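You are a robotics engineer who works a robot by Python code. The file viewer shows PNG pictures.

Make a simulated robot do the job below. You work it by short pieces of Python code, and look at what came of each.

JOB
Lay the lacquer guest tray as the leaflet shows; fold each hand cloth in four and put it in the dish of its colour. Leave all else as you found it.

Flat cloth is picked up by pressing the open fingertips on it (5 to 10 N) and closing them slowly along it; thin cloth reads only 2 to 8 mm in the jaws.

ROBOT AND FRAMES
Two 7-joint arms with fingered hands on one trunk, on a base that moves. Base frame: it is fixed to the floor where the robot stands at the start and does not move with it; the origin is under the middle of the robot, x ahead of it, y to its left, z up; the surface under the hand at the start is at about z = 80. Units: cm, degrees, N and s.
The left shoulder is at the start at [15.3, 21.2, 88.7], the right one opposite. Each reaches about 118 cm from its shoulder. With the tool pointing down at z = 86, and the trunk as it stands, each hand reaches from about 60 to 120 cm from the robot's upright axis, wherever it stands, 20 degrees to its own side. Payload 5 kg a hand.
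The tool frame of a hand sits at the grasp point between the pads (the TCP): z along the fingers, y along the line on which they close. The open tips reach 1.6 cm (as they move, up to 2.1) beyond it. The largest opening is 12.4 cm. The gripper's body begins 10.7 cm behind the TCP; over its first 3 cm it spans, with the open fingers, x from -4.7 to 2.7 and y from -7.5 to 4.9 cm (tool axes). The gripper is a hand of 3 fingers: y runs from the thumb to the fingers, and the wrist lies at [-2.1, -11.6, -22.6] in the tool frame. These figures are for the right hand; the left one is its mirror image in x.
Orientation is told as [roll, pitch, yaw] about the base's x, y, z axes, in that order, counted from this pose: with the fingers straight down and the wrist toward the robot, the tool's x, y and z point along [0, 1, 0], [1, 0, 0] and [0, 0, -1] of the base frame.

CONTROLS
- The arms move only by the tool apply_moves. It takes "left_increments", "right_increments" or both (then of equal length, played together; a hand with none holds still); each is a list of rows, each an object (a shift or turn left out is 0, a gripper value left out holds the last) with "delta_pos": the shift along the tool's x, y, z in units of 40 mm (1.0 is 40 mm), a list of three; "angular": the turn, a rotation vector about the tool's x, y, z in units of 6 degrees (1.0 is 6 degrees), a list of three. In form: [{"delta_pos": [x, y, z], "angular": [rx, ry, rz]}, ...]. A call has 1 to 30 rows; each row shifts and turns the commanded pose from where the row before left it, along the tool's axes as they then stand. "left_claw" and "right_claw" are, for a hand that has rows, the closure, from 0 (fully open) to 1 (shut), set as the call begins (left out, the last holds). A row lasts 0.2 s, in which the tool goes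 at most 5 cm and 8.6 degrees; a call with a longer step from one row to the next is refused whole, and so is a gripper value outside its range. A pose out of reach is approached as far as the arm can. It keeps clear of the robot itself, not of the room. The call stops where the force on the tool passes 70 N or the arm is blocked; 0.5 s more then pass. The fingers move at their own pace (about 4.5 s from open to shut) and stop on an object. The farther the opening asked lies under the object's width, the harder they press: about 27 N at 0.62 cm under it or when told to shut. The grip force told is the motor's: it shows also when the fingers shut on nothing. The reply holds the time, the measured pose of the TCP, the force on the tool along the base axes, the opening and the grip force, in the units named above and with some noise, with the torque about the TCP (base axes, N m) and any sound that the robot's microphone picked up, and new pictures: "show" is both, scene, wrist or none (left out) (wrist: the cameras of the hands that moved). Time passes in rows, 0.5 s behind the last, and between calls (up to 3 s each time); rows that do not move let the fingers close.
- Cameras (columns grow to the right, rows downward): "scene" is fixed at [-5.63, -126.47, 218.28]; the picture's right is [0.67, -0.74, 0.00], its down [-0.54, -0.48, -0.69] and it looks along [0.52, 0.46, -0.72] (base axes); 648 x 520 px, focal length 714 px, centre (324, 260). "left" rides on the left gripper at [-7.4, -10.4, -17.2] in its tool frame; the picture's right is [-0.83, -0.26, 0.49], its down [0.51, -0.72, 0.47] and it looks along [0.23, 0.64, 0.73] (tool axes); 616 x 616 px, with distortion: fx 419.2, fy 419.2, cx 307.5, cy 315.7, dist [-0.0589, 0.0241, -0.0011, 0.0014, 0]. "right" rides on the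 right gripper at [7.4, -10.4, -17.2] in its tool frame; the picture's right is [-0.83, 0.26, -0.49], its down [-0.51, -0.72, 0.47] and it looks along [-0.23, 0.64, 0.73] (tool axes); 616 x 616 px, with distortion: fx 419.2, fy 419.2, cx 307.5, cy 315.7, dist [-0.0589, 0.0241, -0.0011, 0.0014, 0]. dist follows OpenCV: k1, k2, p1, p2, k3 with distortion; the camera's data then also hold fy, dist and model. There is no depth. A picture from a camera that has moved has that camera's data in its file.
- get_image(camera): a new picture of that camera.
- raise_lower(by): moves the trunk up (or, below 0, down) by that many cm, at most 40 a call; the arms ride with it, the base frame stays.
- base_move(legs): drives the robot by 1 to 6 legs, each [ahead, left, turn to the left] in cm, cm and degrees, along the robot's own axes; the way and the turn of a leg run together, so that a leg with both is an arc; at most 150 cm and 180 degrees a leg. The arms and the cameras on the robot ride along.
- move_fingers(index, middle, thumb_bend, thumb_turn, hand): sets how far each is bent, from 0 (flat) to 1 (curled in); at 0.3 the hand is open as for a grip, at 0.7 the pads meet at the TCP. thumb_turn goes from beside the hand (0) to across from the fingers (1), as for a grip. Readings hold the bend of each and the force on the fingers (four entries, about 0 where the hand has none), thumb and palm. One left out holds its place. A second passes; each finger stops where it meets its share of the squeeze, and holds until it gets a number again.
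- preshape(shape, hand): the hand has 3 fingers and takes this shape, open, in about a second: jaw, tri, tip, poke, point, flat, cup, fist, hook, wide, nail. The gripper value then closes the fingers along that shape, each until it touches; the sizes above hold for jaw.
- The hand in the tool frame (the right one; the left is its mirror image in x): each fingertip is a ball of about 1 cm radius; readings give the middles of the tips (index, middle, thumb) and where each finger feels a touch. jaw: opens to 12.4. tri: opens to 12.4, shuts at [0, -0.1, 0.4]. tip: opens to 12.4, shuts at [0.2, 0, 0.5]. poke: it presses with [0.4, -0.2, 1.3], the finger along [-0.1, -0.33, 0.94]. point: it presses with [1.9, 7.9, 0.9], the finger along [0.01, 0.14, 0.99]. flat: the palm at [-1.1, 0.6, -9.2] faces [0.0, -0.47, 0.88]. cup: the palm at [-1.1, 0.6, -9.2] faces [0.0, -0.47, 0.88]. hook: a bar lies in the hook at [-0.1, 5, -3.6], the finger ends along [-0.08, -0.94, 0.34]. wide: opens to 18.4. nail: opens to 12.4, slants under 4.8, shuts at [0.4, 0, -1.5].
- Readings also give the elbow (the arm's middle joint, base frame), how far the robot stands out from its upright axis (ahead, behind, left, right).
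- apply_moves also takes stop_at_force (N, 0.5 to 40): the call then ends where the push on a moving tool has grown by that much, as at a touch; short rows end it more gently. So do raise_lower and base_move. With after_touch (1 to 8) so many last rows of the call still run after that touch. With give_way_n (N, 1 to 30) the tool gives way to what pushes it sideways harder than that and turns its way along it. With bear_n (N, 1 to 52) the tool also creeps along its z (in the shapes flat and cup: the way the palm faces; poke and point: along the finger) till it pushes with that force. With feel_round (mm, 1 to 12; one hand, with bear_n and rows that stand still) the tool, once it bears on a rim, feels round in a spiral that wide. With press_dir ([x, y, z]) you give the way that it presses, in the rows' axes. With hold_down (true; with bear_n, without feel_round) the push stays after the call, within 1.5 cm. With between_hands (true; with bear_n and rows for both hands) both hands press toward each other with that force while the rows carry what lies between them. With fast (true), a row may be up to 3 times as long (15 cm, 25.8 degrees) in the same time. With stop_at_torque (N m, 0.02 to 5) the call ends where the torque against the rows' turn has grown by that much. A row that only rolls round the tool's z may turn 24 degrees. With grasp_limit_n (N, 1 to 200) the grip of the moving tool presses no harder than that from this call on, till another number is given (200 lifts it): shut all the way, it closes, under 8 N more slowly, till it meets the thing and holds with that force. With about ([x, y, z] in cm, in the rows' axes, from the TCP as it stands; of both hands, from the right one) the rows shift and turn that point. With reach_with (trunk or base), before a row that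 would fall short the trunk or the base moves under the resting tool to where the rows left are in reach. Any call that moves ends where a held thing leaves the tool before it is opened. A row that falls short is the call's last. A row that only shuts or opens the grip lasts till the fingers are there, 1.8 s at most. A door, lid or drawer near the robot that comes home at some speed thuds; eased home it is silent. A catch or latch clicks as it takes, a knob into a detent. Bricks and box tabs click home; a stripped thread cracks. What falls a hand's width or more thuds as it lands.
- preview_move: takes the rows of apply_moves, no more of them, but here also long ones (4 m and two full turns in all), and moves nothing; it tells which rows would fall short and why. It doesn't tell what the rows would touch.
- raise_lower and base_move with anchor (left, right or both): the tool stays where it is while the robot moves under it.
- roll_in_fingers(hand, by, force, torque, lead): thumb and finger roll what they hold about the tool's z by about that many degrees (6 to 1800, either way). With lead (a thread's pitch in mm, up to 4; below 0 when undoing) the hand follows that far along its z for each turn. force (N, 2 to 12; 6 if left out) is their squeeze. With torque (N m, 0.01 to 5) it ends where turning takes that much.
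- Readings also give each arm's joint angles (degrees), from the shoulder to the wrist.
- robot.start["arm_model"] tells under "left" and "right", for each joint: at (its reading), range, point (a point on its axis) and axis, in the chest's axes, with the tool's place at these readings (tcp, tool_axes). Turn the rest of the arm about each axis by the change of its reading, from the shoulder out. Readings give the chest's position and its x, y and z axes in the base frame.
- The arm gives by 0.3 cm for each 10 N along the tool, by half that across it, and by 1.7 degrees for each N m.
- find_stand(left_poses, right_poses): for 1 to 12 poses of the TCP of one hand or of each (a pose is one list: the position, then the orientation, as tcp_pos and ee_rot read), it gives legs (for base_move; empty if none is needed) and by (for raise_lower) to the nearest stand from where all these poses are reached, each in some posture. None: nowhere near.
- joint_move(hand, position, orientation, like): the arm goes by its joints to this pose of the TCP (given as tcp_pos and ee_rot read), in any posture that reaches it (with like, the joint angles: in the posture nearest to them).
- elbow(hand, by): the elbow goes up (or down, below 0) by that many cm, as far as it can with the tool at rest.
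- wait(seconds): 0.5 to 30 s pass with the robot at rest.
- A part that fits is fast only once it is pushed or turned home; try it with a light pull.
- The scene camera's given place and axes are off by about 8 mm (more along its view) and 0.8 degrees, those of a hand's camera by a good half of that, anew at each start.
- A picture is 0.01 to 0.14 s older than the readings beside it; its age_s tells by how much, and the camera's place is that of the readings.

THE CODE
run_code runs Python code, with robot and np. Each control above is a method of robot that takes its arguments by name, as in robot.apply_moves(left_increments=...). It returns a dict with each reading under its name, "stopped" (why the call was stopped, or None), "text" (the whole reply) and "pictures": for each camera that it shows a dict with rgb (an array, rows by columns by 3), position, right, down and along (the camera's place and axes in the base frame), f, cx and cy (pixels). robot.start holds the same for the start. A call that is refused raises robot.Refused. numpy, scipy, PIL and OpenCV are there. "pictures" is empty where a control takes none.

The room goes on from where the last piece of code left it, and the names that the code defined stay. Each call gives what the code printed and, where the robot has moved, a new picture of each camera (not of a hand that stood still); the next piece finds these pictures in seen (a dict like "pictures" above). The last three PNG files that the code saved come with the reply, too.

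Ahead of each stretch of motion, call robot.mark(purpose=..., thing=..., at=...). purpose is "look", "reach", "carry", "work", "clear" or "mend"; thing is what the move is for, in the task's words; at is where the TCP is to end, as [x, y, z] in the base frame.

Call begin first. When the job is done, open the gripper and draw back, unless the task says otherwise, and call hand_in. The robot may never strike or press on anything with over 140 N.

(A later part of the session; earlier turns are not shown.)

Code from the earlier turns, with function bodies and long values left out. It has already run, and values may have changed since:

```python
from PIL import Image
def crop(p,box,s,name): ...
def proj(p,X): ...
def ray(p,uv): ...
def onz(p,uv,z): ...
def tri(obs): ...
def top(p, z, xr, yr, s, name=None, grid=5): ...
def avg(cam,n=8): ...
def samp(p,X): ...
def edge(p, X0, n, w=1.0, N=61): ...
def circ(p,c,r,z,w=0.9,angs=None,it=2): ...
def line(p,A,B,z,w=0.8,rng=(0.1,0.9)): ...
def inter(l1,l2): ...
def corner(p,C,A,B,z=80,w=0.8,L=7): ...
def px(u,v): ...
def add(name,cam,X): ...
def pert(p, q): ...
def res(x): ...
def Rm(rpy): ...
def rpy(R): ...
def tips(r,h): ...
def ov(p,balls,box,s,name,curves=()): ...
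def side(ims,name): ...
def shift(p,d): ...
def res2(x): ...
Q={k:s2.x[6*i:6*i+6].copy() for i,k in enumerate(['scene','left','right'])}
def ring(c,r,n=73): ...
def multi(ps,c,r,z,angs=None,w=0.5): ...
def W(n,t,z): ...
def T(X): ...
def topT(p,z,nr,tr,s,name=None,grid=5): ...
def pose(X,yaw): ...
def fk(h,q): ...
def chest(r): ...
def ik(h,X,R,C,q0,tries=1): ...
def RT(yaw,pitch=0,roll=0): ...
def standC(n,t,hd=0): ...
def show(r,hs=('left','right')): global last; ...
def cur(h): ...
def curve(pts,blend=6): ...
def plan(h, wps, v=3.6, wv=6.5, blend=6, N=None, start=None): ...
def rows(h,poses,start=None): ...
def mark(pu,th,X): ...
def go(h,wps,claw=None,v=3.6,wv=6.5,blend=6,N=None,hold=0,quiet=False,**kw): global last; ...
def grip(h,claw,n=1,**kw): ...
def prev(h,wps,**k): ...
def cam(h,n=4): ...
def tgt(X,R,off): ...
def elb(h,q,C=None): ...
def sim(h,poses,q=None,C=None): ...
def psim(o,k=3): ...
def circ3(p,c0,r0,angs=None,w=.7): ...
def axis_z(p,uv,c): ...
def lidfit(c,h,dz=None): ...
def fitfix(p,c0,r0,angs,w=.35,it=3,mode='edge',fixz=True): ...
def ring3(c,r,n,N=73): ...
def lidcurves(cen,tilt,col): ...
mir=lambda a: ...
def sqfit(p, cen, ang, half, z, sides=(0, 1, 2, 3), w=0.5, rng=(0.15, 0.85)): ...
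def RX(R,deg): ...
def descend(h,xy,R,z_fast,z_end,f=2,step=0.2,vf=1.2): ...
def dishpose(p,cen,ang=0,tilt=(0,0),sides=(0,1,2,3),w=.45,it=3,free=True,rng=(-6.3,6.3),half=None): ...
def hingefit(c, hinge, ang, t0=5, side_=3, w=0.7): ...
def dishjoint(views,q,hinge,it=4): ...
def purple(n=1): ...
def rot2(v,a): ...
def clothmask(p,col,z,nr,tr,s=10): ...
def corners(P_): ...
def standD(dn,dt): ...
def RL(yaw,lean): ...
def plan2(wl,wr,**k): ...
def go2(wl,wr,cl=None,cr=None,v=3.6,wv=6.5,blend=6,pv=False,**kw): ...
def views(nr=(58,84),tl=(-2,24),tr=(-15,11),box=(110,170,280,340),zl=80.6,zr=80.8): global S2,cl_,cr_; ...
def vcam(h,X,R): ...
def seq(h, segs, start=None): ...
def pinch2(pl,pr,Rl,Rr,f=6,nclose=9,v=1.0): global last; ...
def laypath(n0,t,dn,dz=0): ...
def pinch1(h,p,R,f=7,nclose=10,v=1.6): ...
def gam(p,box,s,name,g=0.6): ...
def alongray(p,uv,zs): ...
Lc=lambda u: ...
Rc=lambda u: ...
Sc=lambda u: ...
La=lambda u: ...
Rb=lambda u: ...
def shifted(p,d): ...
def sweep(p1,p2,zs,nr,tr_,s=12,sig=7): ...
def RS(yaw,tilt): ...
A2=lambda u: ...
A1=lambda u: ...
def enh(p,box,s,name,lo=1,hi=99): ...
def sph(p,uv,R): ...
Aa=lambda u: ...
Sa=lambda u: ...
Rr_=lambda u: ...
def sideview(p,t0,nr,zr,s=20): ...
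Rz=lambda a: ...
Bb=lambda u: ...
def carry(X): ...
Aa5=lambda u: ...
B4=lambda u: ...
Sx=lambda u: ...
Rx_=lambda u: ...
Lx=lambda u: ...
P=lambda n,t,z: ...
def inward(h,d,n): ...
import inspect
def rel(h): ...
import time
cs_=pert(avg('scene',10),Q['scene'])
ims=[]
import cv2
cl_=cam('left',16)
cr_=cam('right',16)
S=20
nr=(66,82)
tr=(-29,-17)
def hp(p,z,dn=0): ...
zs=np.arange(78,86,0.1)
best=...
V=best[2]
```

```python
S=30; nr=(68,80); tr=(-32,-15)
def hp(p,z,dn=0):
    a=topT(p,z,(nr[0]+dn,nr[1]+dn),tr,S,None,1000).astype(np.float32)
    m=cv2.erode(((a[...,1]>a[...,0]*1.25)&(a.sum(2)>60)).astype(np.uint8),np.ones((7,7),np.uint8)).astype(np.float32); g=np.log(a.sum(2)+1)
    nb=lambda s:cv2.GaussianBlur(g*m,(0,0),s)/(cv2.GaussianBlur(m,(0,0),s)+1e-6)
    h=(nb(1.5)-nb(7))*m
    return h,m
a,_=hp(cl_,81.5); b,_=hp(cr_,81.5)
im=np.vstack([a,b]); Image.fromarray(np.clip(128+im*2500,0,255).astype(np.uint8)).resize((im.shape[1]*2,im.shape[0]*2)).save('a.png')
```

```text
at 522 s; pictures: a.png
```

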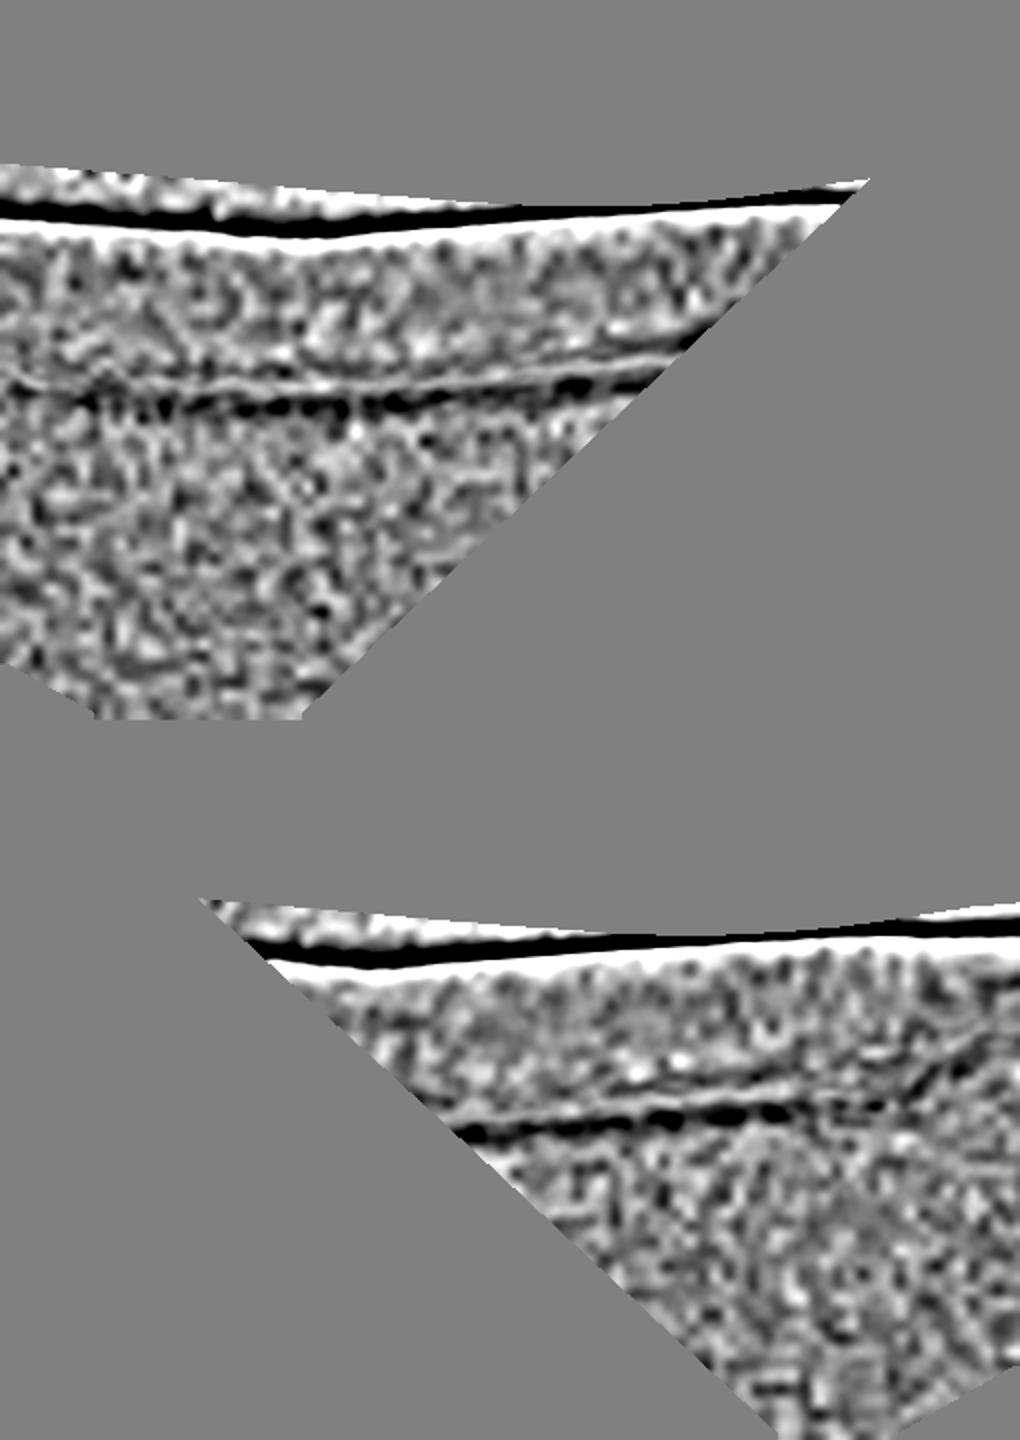

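```python
a,ma=hp(cl_,81.5); b,mb=hp(cr_,81.5)
a=np.clip(a,-.04,.04).astype(np.float32); b=np.clip(b,-.04,.04).astype(np.float32)
px=lambda n,t:(int((tr[1]-t)*S),int((nr[1]-n)*S))
for n,t,hn,ht in [(75.3,-22.5,.4,1.5),(75.3,-24.5,.4,1.5),(74.5,-23,.4,1.5),(74.7,-24.5,.4,1.2),(72.4,-23.3,.5,1.0),(72.2,-23,.4,.8),(76.6,-19.8,.15,1.0)]:
    x,y=px(n,t); w=int(ht*S); h=int(hn*S)
    tm=a[y-h:y+h,x-w:x+w]; sr=b[y-h-18:y+h+18,max(0,x-w-75):x+w+75]
    M=cv2.matchTemplate(sr,tm,cv2.TM_CCOEFF_NORMED); j,i=np.unravel_index(M.argmax(),M.shape)
    dx=(i+max(0,x-w-75)-(x-w))/S; dy=(j-18)/S
    print(n,t,'dx',round(dx,2),'dy',round(dy,2),'ncc',round(float(M.max()),2),'z',round(81.5-dx*24/(10.3-dx),2))
```

```text
75.3 -22.5 dx 1.03 dy 0.2 ncc 0.82 z 78.82
75.3 -24.5 dx 1.07 dy 0.2 ncc 0.85 z 78.73
74.5 -23 dx 0.97 dy 0.2 ncc 0.79 z 79.01
74.7 -24.5 dx 1.03 dy 0.23 ncc 0.87 z 78.82
72.4 -23.3 dx 1.57 dy 0.2 ncc 0.84 z 77.19
72.2 -23 dx 1.57 dy 0.23 ncc 0.83 z 77.19
76.6 -19.8 dx 1.57 dy 0.13 ncc 0.85 z 77.19
at 522 s; pictures: none, as the robot has not moved
```

```python
p0=pert(robot.start['pictures']['scene'],Q['scene'])
topT(p0,80.3,(58,100),(-50,50),10,'a.png',5)
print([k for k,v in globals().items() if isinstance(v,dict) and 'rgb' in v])
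```

```text
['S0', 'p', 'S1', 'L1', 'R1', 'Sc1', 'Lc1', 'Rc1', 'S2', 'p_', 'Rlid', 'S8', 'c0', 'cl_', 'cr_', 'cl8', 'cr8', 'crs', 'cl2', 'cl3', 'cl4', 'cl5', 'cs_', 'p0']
at 522 s; pictures: a.png
```

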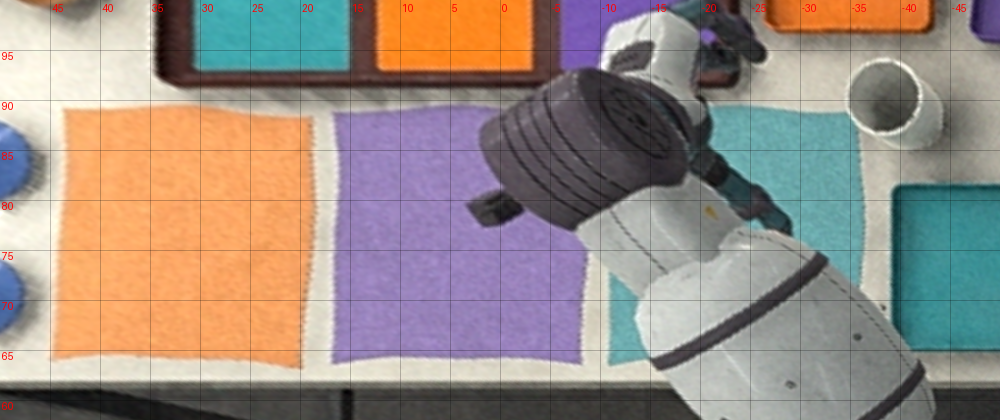

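```python
mark('reach','teal hand cloth',(71.7,-22.4,87.0))
wl=[(np.array([77,-16.5,88.0]),RL(-48,-6)),(np.array([71.7,-22.4,87.0]),RT(-90))]
wr=[(np.array([78,-44,90.0]),RL(30,-6)),(np.array([74,-52,92.0]),RT(48))]
r=go2(wl,wr,v=3.0,wv=6.0,pv=True)
if r:
    cl_=cam('left',5); cr_=cam('right',5); cs_=pert(avg('scene',5),Q['scene'])
    topT(cl_,80.5,(62,82),(-40,-6),26,'a.png',2)
    topT(cr_,80.5,(62,82),(-40,-6),26,'b.png',2)
    topT(cs_,80.4,(62,82),(-40,-6),26,'c.png',2)
```

```text
every row is in reach
t 525.2 stopped None
  left T [ 71.72 -22.35  86.83] rot [ -0.1   0.3 -90. ] F [0.1, -0.4, 0.1] tq [0.07, 0.0, -0.02] w 5.15 g 0.1 ff [0.1, 0.0, 0.0, 0.0, 0.0, 0.0] 
     q [122.2, 5.5, -69.6, 77.9, 91.0, -73.0, -20.5] elb [55.67 27.53 96.89]
  right T [ 74.05 -52.01  91.96] rot [ 0.1  0.1 47.9] F [0.0, -0.1, 0.1] tq [0.01, 0.0, 0.01] w 4.96 g 0.0 ff [0.0, 0.0, 0.1, 0.0, 0.0, 0.0] 
     q [118.8, 71.5, -58.8, 76.7, 107.0, -82.5, -42.4] elb [ 25.96 -60.4  100.3 ]
  > left joints allow a turn about the tool's z of: [80.0, -180.0]
  > right joints allow a turn about the tool's z of: [210.0, -60.0]
at 525 s; pictures: scene, right, left, a.png, b.png, c.png
```

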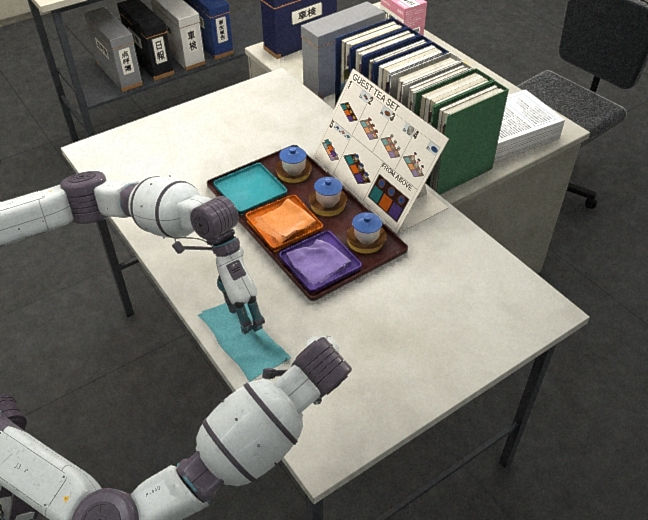

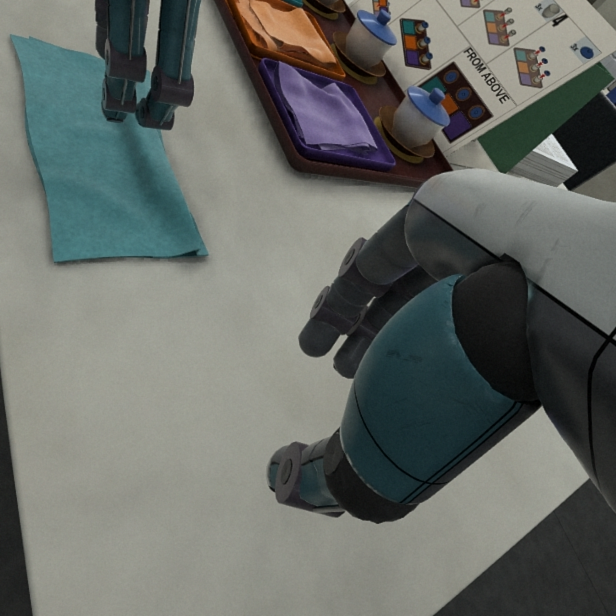

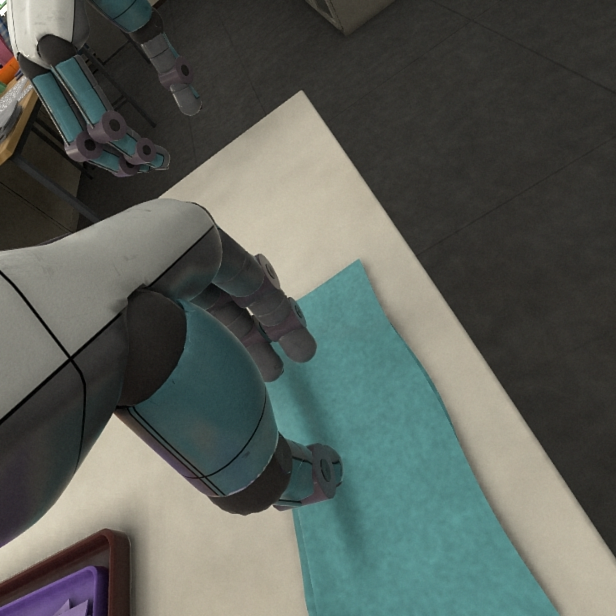

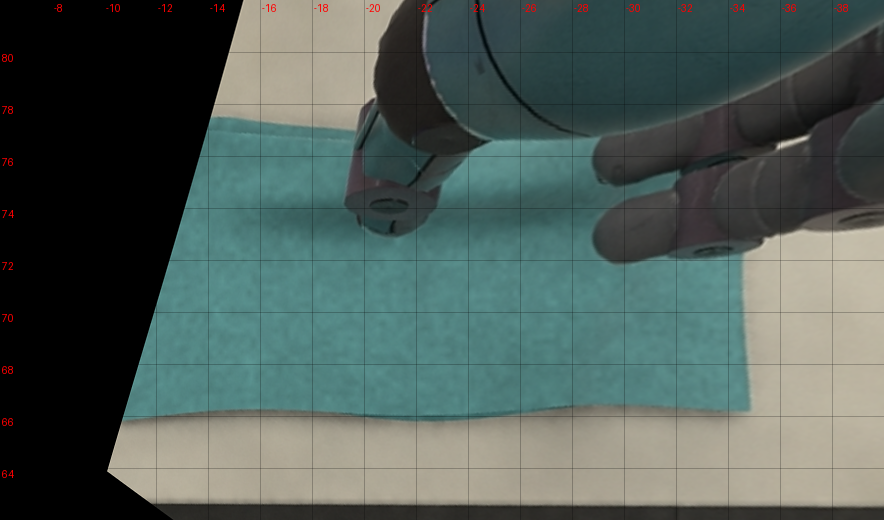

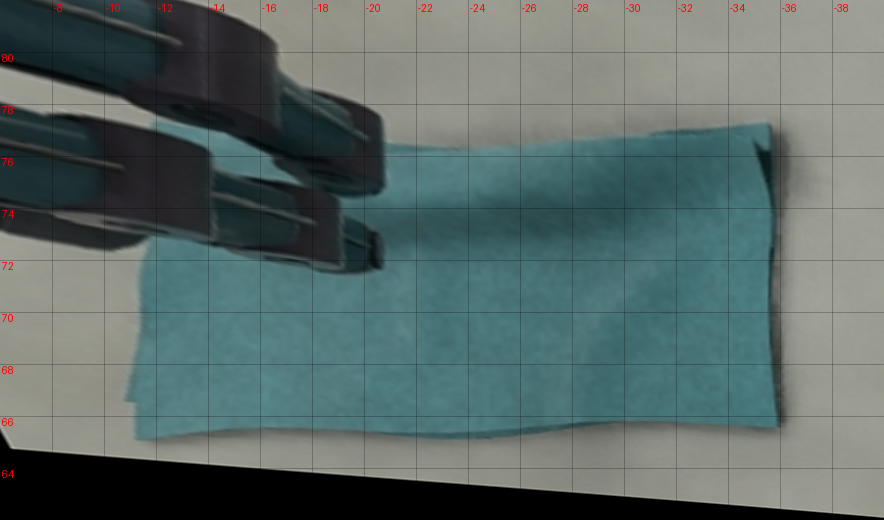

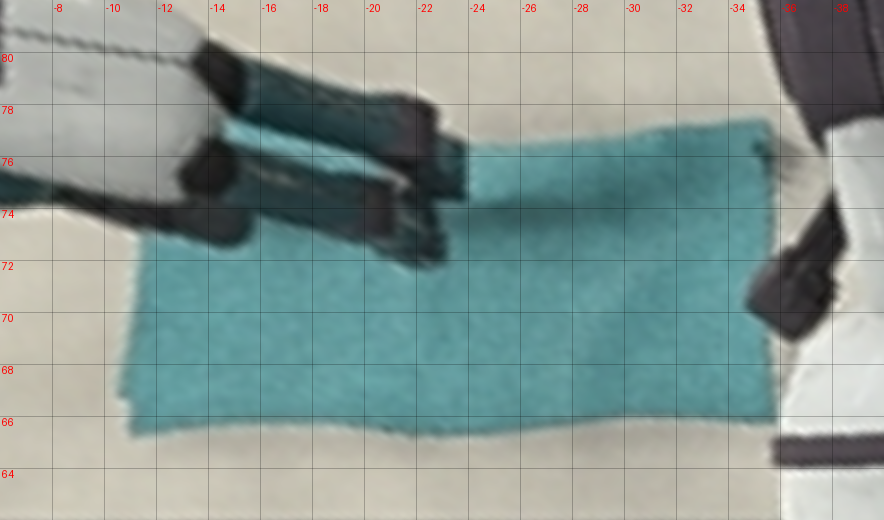

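```python
mark('reach','teal hand cloth',(71.6,-22.25,82.0))
r=pinch1('left',(71.6,-22.25,82.5),RT(-90))
cl_=cam('left',3); cr_=cam('right',4); cs_=pert(avg('scene',4),Q['scene'])
gam(cr_,(0,20,280,300),3,'a.png'); topT(cs_,80.4,(62,82),(-40,-6),26,'c.png',2)
```

```text
t 528.2 stopped None
  left T [ 71.54 -22.3   81.78] rot [  0.   -0.1 -89.8] F [0.5, 0.1, 8.3] tq [-0.06, 0.0, 0.02] w 4.75 g 0.0 ff [0.0, 0.1, 0.0, 0.0, 0.0, 0.1] 
     q [118.9, 6.5, -71.5, 79.3, 88.9, -69.8, -21.1] elb [55.26 28.24 93.89]
  > left joints allow a turn about the tool's z of: [90.0, -190.0]
t 532.4 stopped None
  left T [ 71.53 -22.26  81.79] rot [  0.1   0.1 -89.9] F [-0.1, 0.2, 7.2] tq [0.09, -0.06, -0.02] w 0.0 g 27.8 ff [0.0, 0.1, 0.0, 0.0, 0.0, 0.0] 
     q [119.0, 6.4, -71.5, 79.3, 88.8, -70.0, -21.1] elb [55.26 28.27 94.  ]
  > left joints allow a turn about the tool's z of: [90.0, -190.0]
at 532 s; pictures: scene, left, a.png, c.png
```

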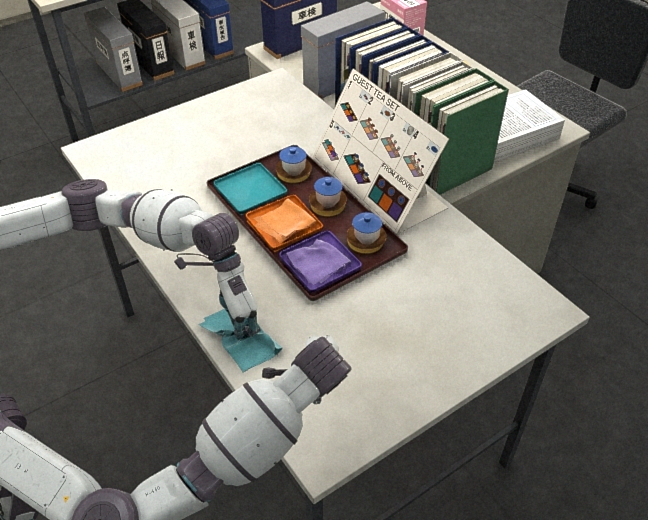

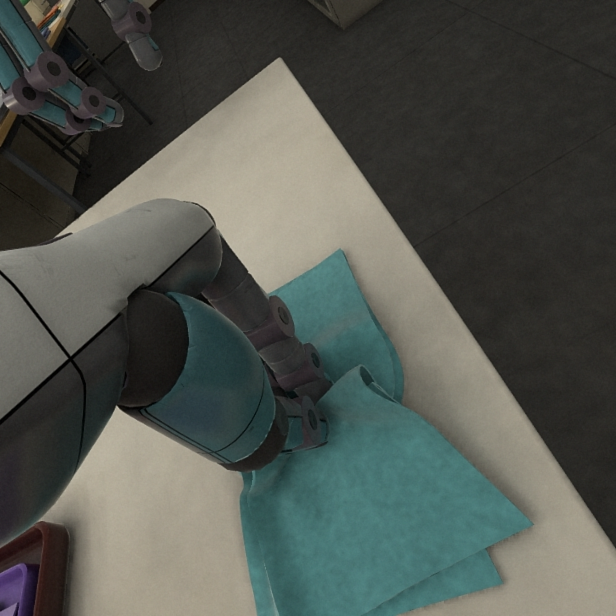

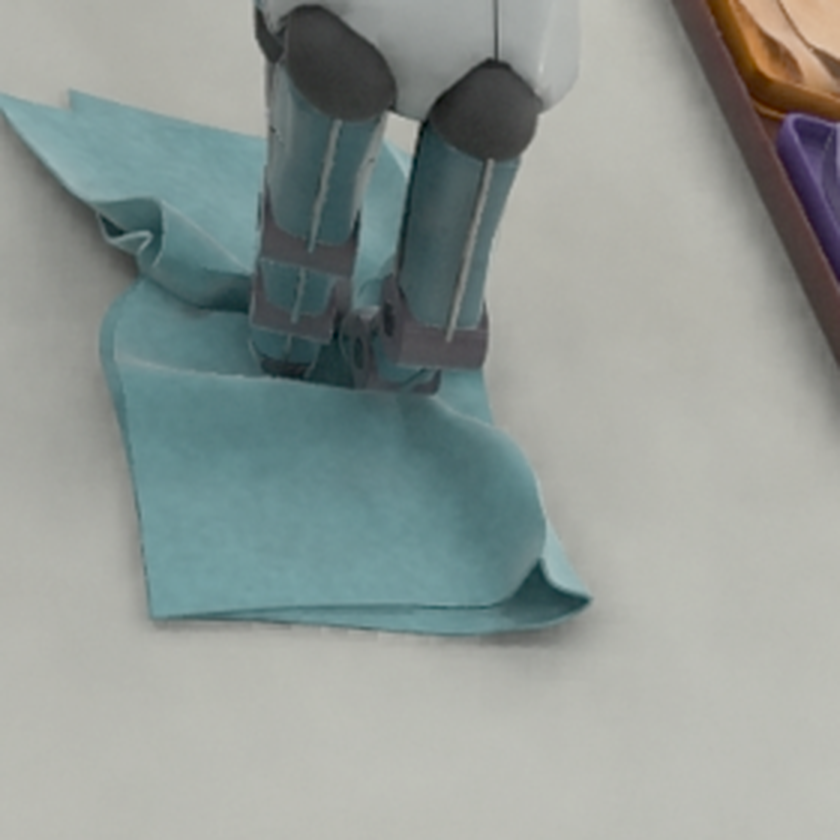

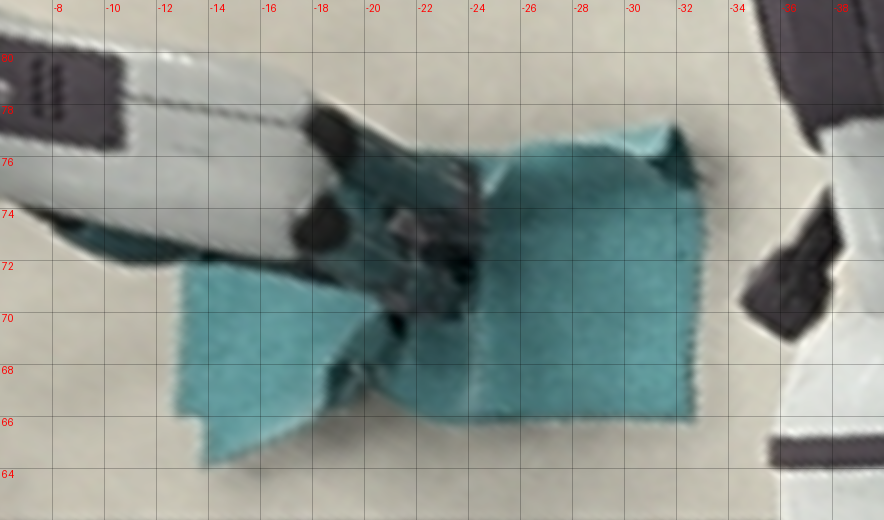

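```python
mark('carry','teal hand cloth',(104.5,23.5,84.3))
r=go('left',[(np.array([71.6,-22.25,94.8]),RT(-90))],v=1.5)
cl_=cam('left',3); cr_=cam('right',4); cs_=pert(avg('scene',4),Q['scene'])
gam(cr_,(0,0,300,300),3,'a.png'); gam(cs_,(170,230,320,400),6,'c.png',0.8)
```

```text
t 535.0 stopped None
  left T [ 71.7  -22.26  94.5 ] rot [ -0.1   0.  -89.9] F [-0.2, -0.2, -0.4] tq [0.01, -0.03, 0.0] w 0.0 g 26.7 ff [0.0, 0.0, 0.1, 0.1, 0.0, 0.0] 
     q [127.2, 4.3, -66.7, 75.7, 94.1, -76.9, -19.6] elb [ 56.02  26.6  101.2 ]
  > left joints allow a turn about the tool's z of: [70.0, -180.0]
at 536 s; pictures: scene, left, a.png, c.png
```

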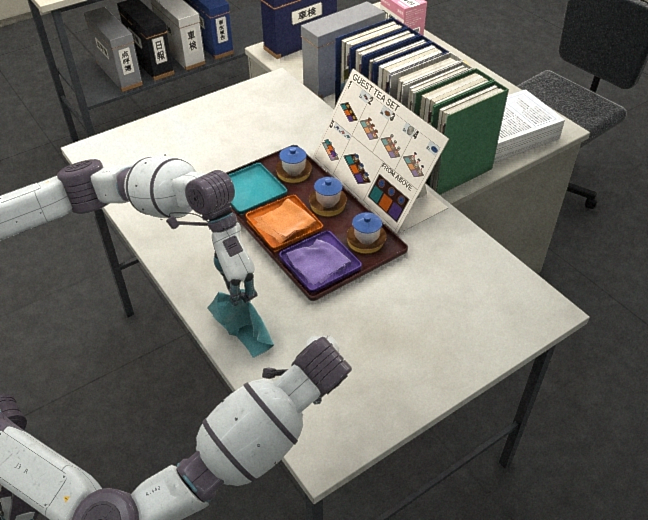

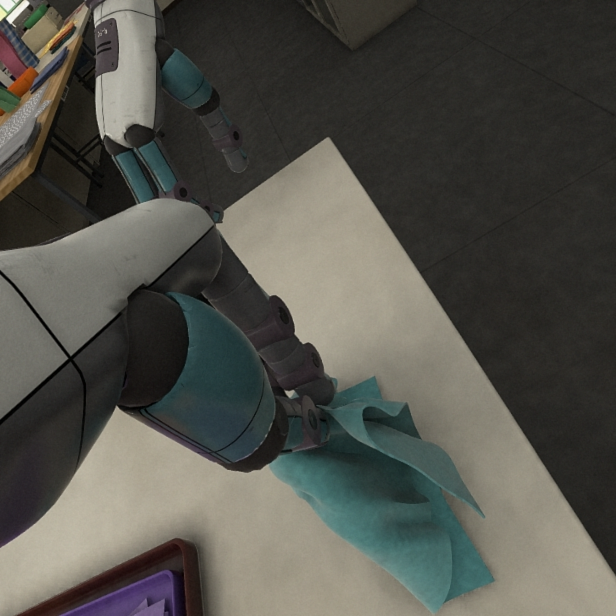

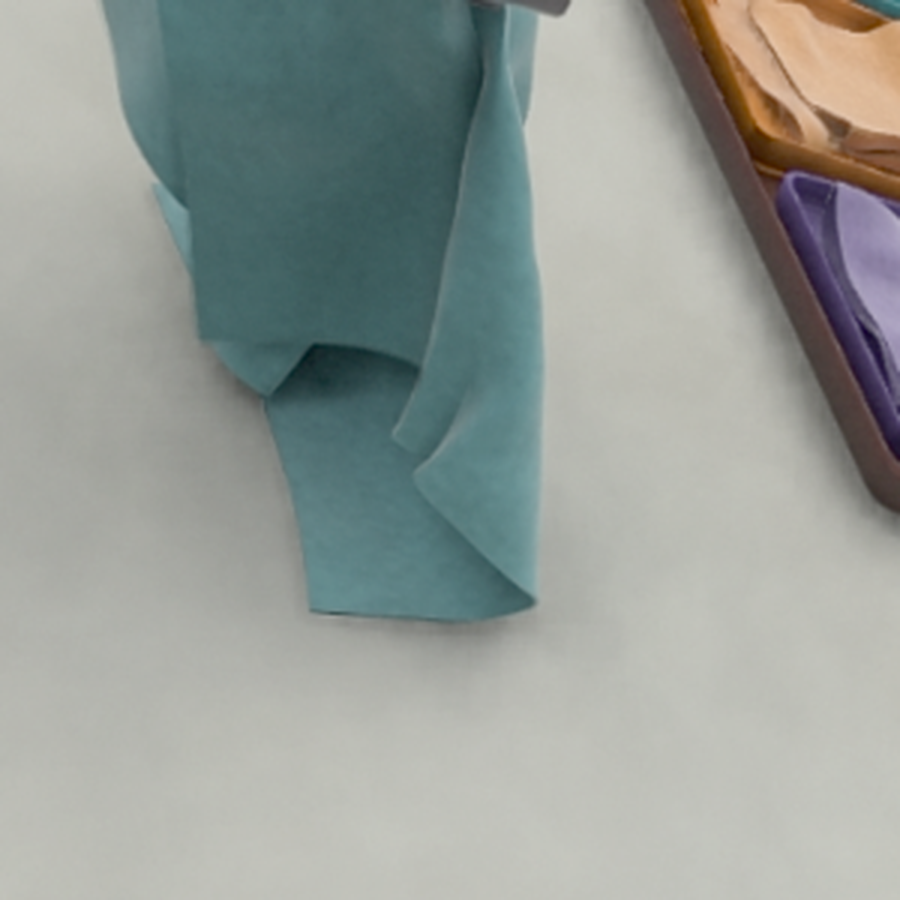

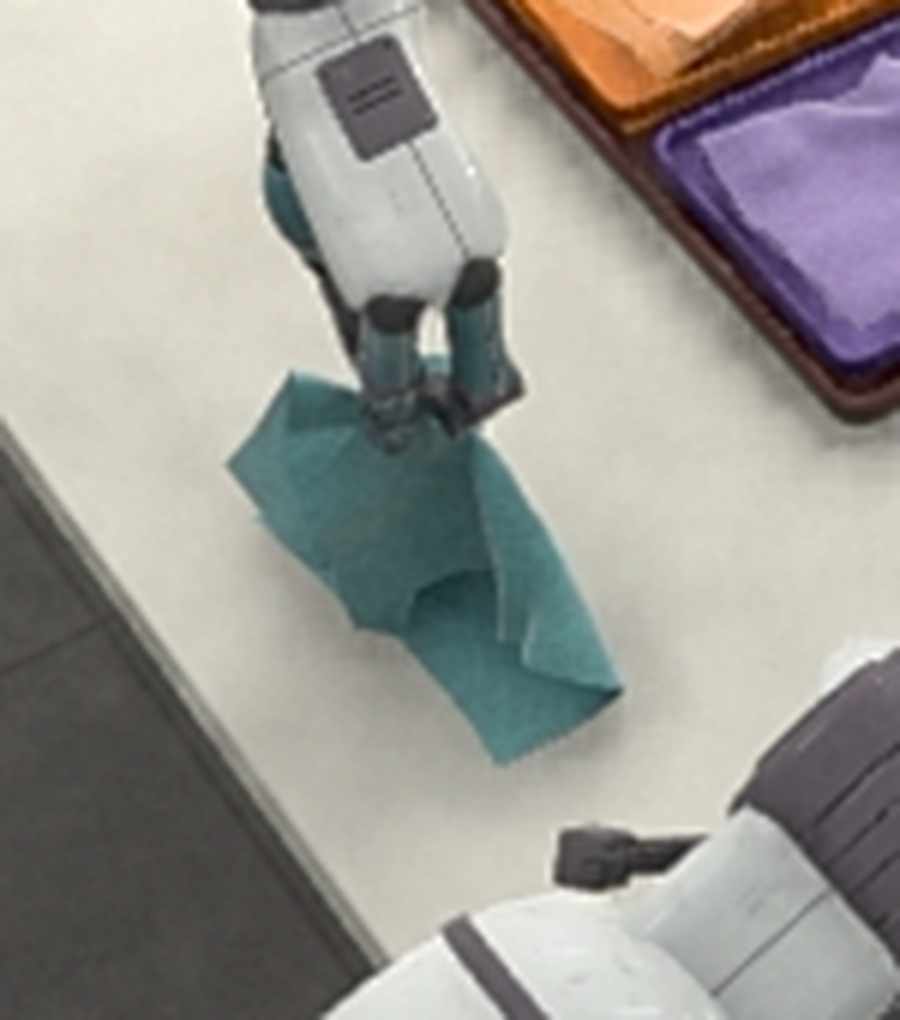

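```python
cl_=cam('left',6); cr_=cam('right',6); cs_=pert(avg('scene',8),Q['scene'])
gam(cl_,(250,350,520,616),3.4,'a.png',0.55)
topT(cs_,80.3,(60,86),(-40,-4),24,'b.png',2)
topT(cr_,80.3,(60,86),(-40,-4),24,'c.png',2)
print(T(cl_['position']),T(cr_['position']))
```

```text
[ 64.3  -11.43 111.85] [ 62.37 -54.81 108.3 ]
at 541 s; pictures: a.png, b.png, c.png
```

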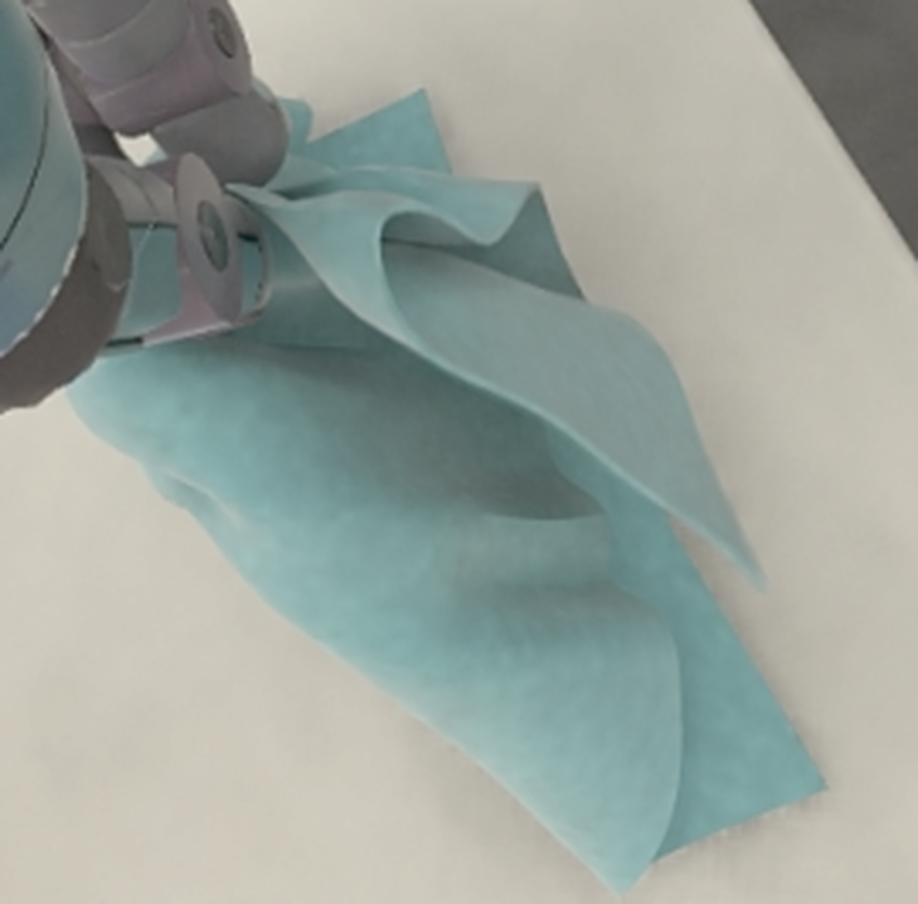

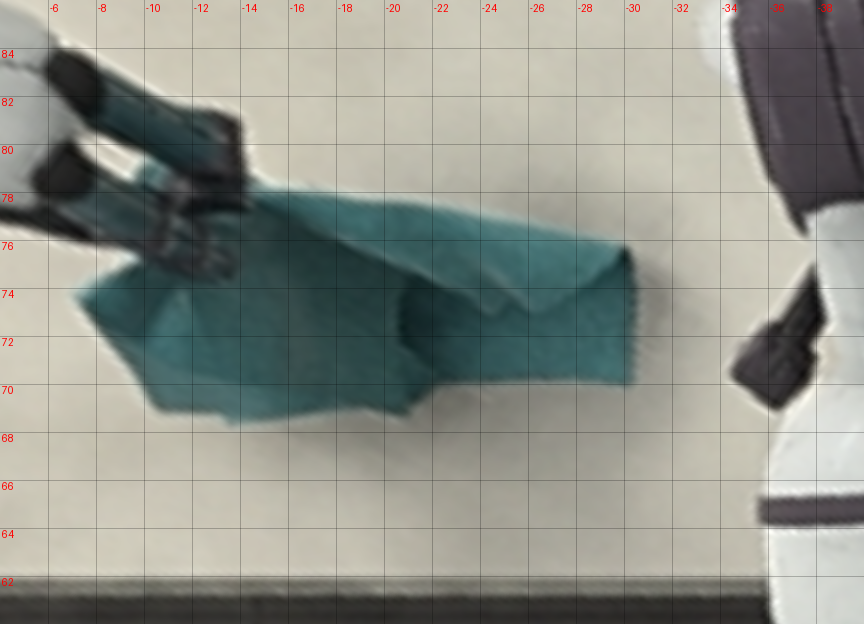

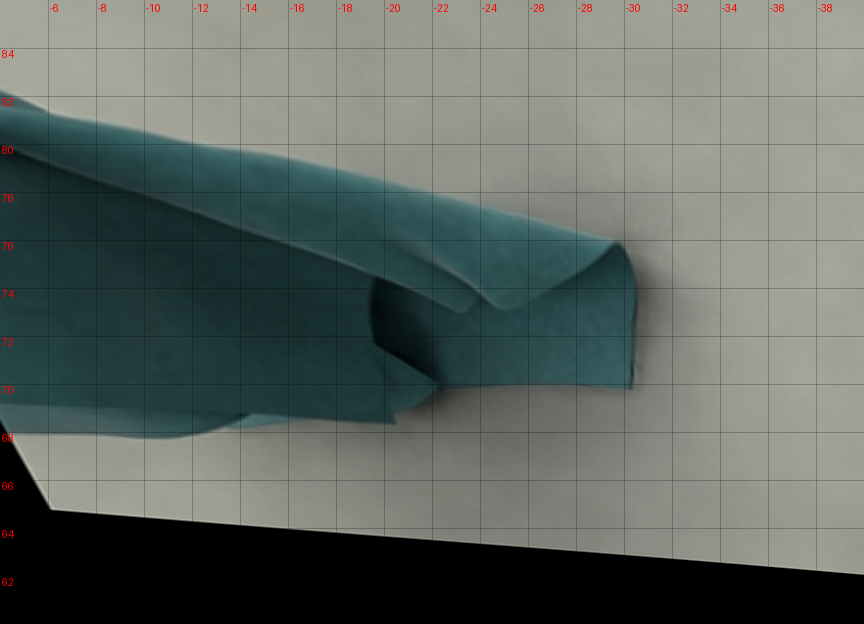

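```python
mark('mend','teal hand cloth',(86.3,-21.0,86.5))
r=go('left',[(np.array([80,-21.8,94.5]),RT(-90)),(np.array([85,-21.3,91.0]),RT(-90)),(np.array([86.3,-21,86.5]),RT(-90))],v=1.6,blend=4)
cl_=cam('left',4); cr_=cam('right',4); cs_=pert(avg('scene',6),Q['scene'])
topT(cl_,80.4,(62,94),(-40,-4),24,'a.png',2)
topT(cs_,80.3,(62,94),(-40,-4),24,'b.png',2)
topT(cr_,80.3,(62,94),(-40,-4),24,'c.png',2)
```

```text
t 543.8 stopped None
  left T [ 86.27 -21.05  86.43] rot [ -0.   -0.3 -90.1] F [-0.1, -0.4, 0.0] tq [0.06, -0.05, -0.01] w 0.0 g 27.5 ff [0.0, 0.0, 0.1, 0.0, 0.1, 0.0] 
     q [131.0, -3.5, -80.4, 42.9, 110.4, -70.8, -46.8] elb [ 55.49  19.84 103.5 ]
  > left joints allow a turn about the tool's z of: [10.0, -150.0]
at 544 s; pictures: scene, left, a.png, b.png, c.png
```

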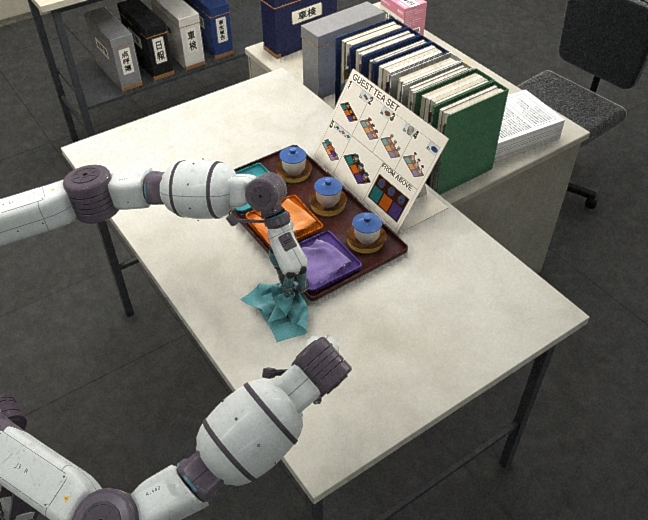

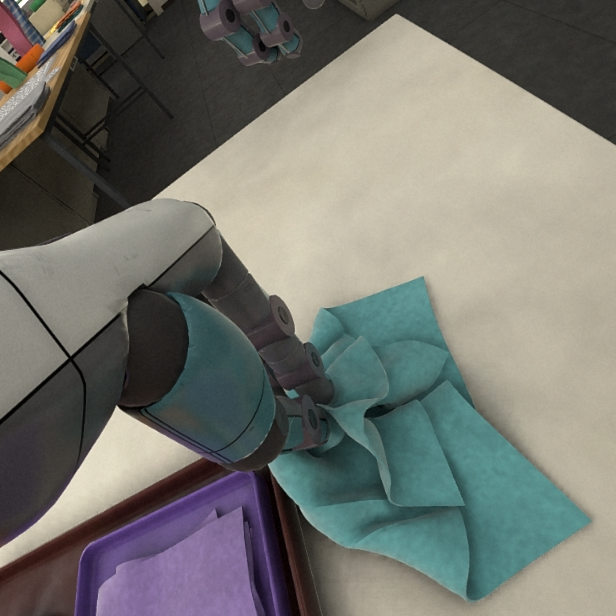

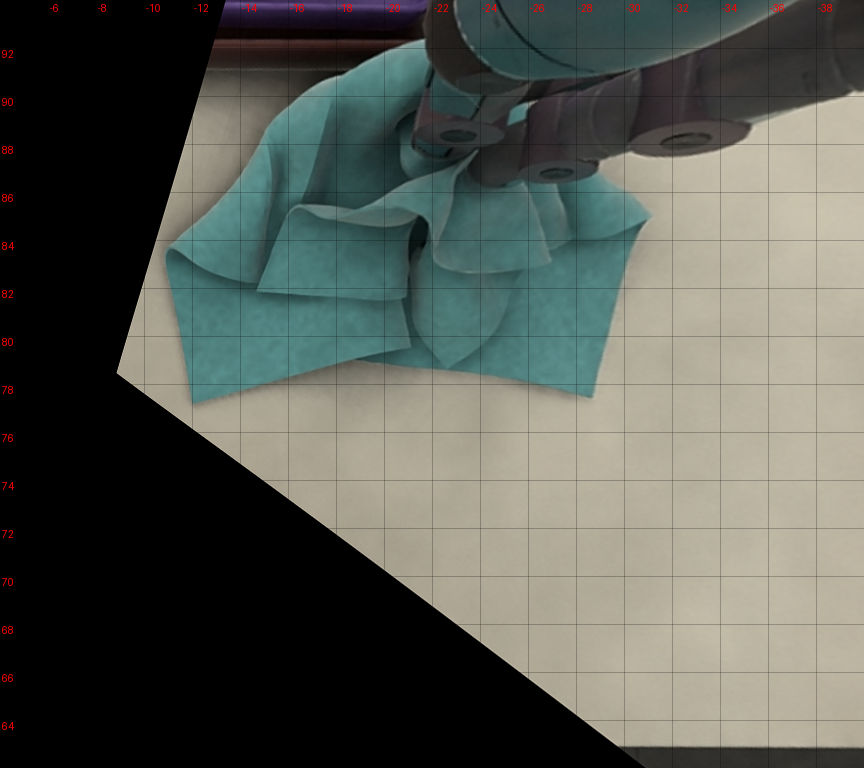

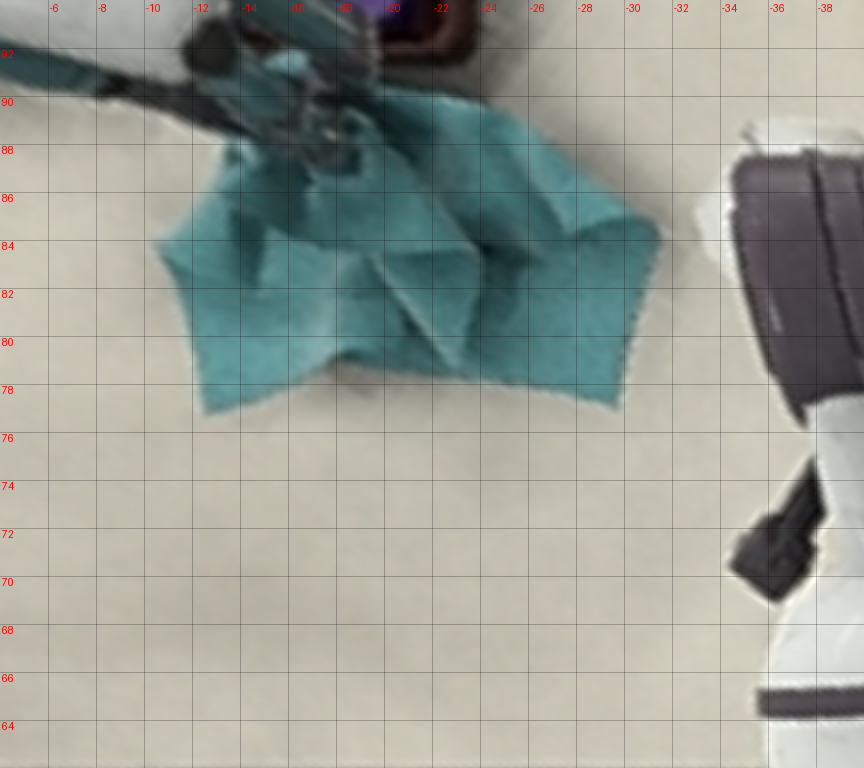

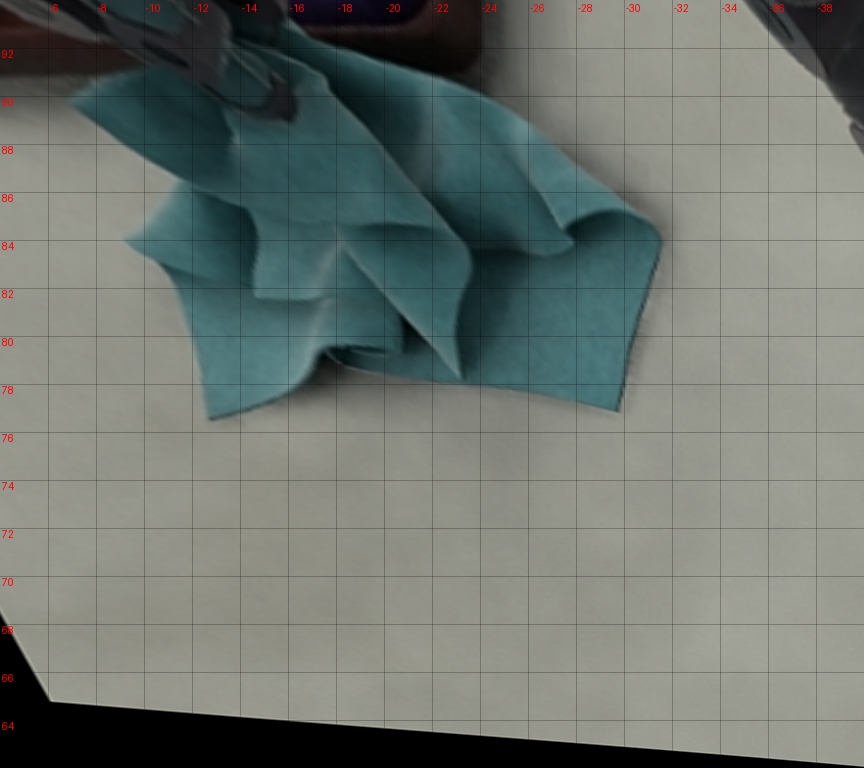

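```python
mark('mend','teal hand cloth',(66.5,-21.5,105.0))
wp=[(np.array([84,-21,96.0]),RT(-90)),(np.array([77,-21.3,104.5]),RT(-90)),(np.array([66.5,-21.5,105.0]),RT(-90))]
r=prev('left',wp,v=2.0,blend=6)
if 'every row' in r['text']:
    r=go('left',wp,v=2.0,blend=6)
    cl_=cam('left',4); cr_=cam('right',4); cs_=pert(avg('scene',6),Q['scene'])
    gam(cr_,(0,0,300,300),3,'a.png'); gam(cs_,(140,210,320,400),5,'c.png',0.8)
```

```text
every row is in reach
left fingertips at the last pose, as now bent (base frame): [[57.9, -37.7, 104.5], [60.3, -38.2, 104.6], [59.3, -36.3, 104.6]]
t 548.1 stopped None
  left T [ 66.51 -21.53 105.03] rot [  0.    0.  -90.1] F [0.1, -0.2, 0.0] tq [0.04, 0.0, -0.01] w 0.0 g 27.1 ff [0.0, 0.1, 0.0, 0.0, 0.0, 0.0] 
     q [145.1, 8.6, -79.6, 79.7, 113.4, -69.3, -16.3] elb [ 53.89  29.96 115.42]
  > left joints allow a turn about the tool's z of: [80.0, -170.0]
at 549 s; pictures: scene, left, a.png, c.png
```

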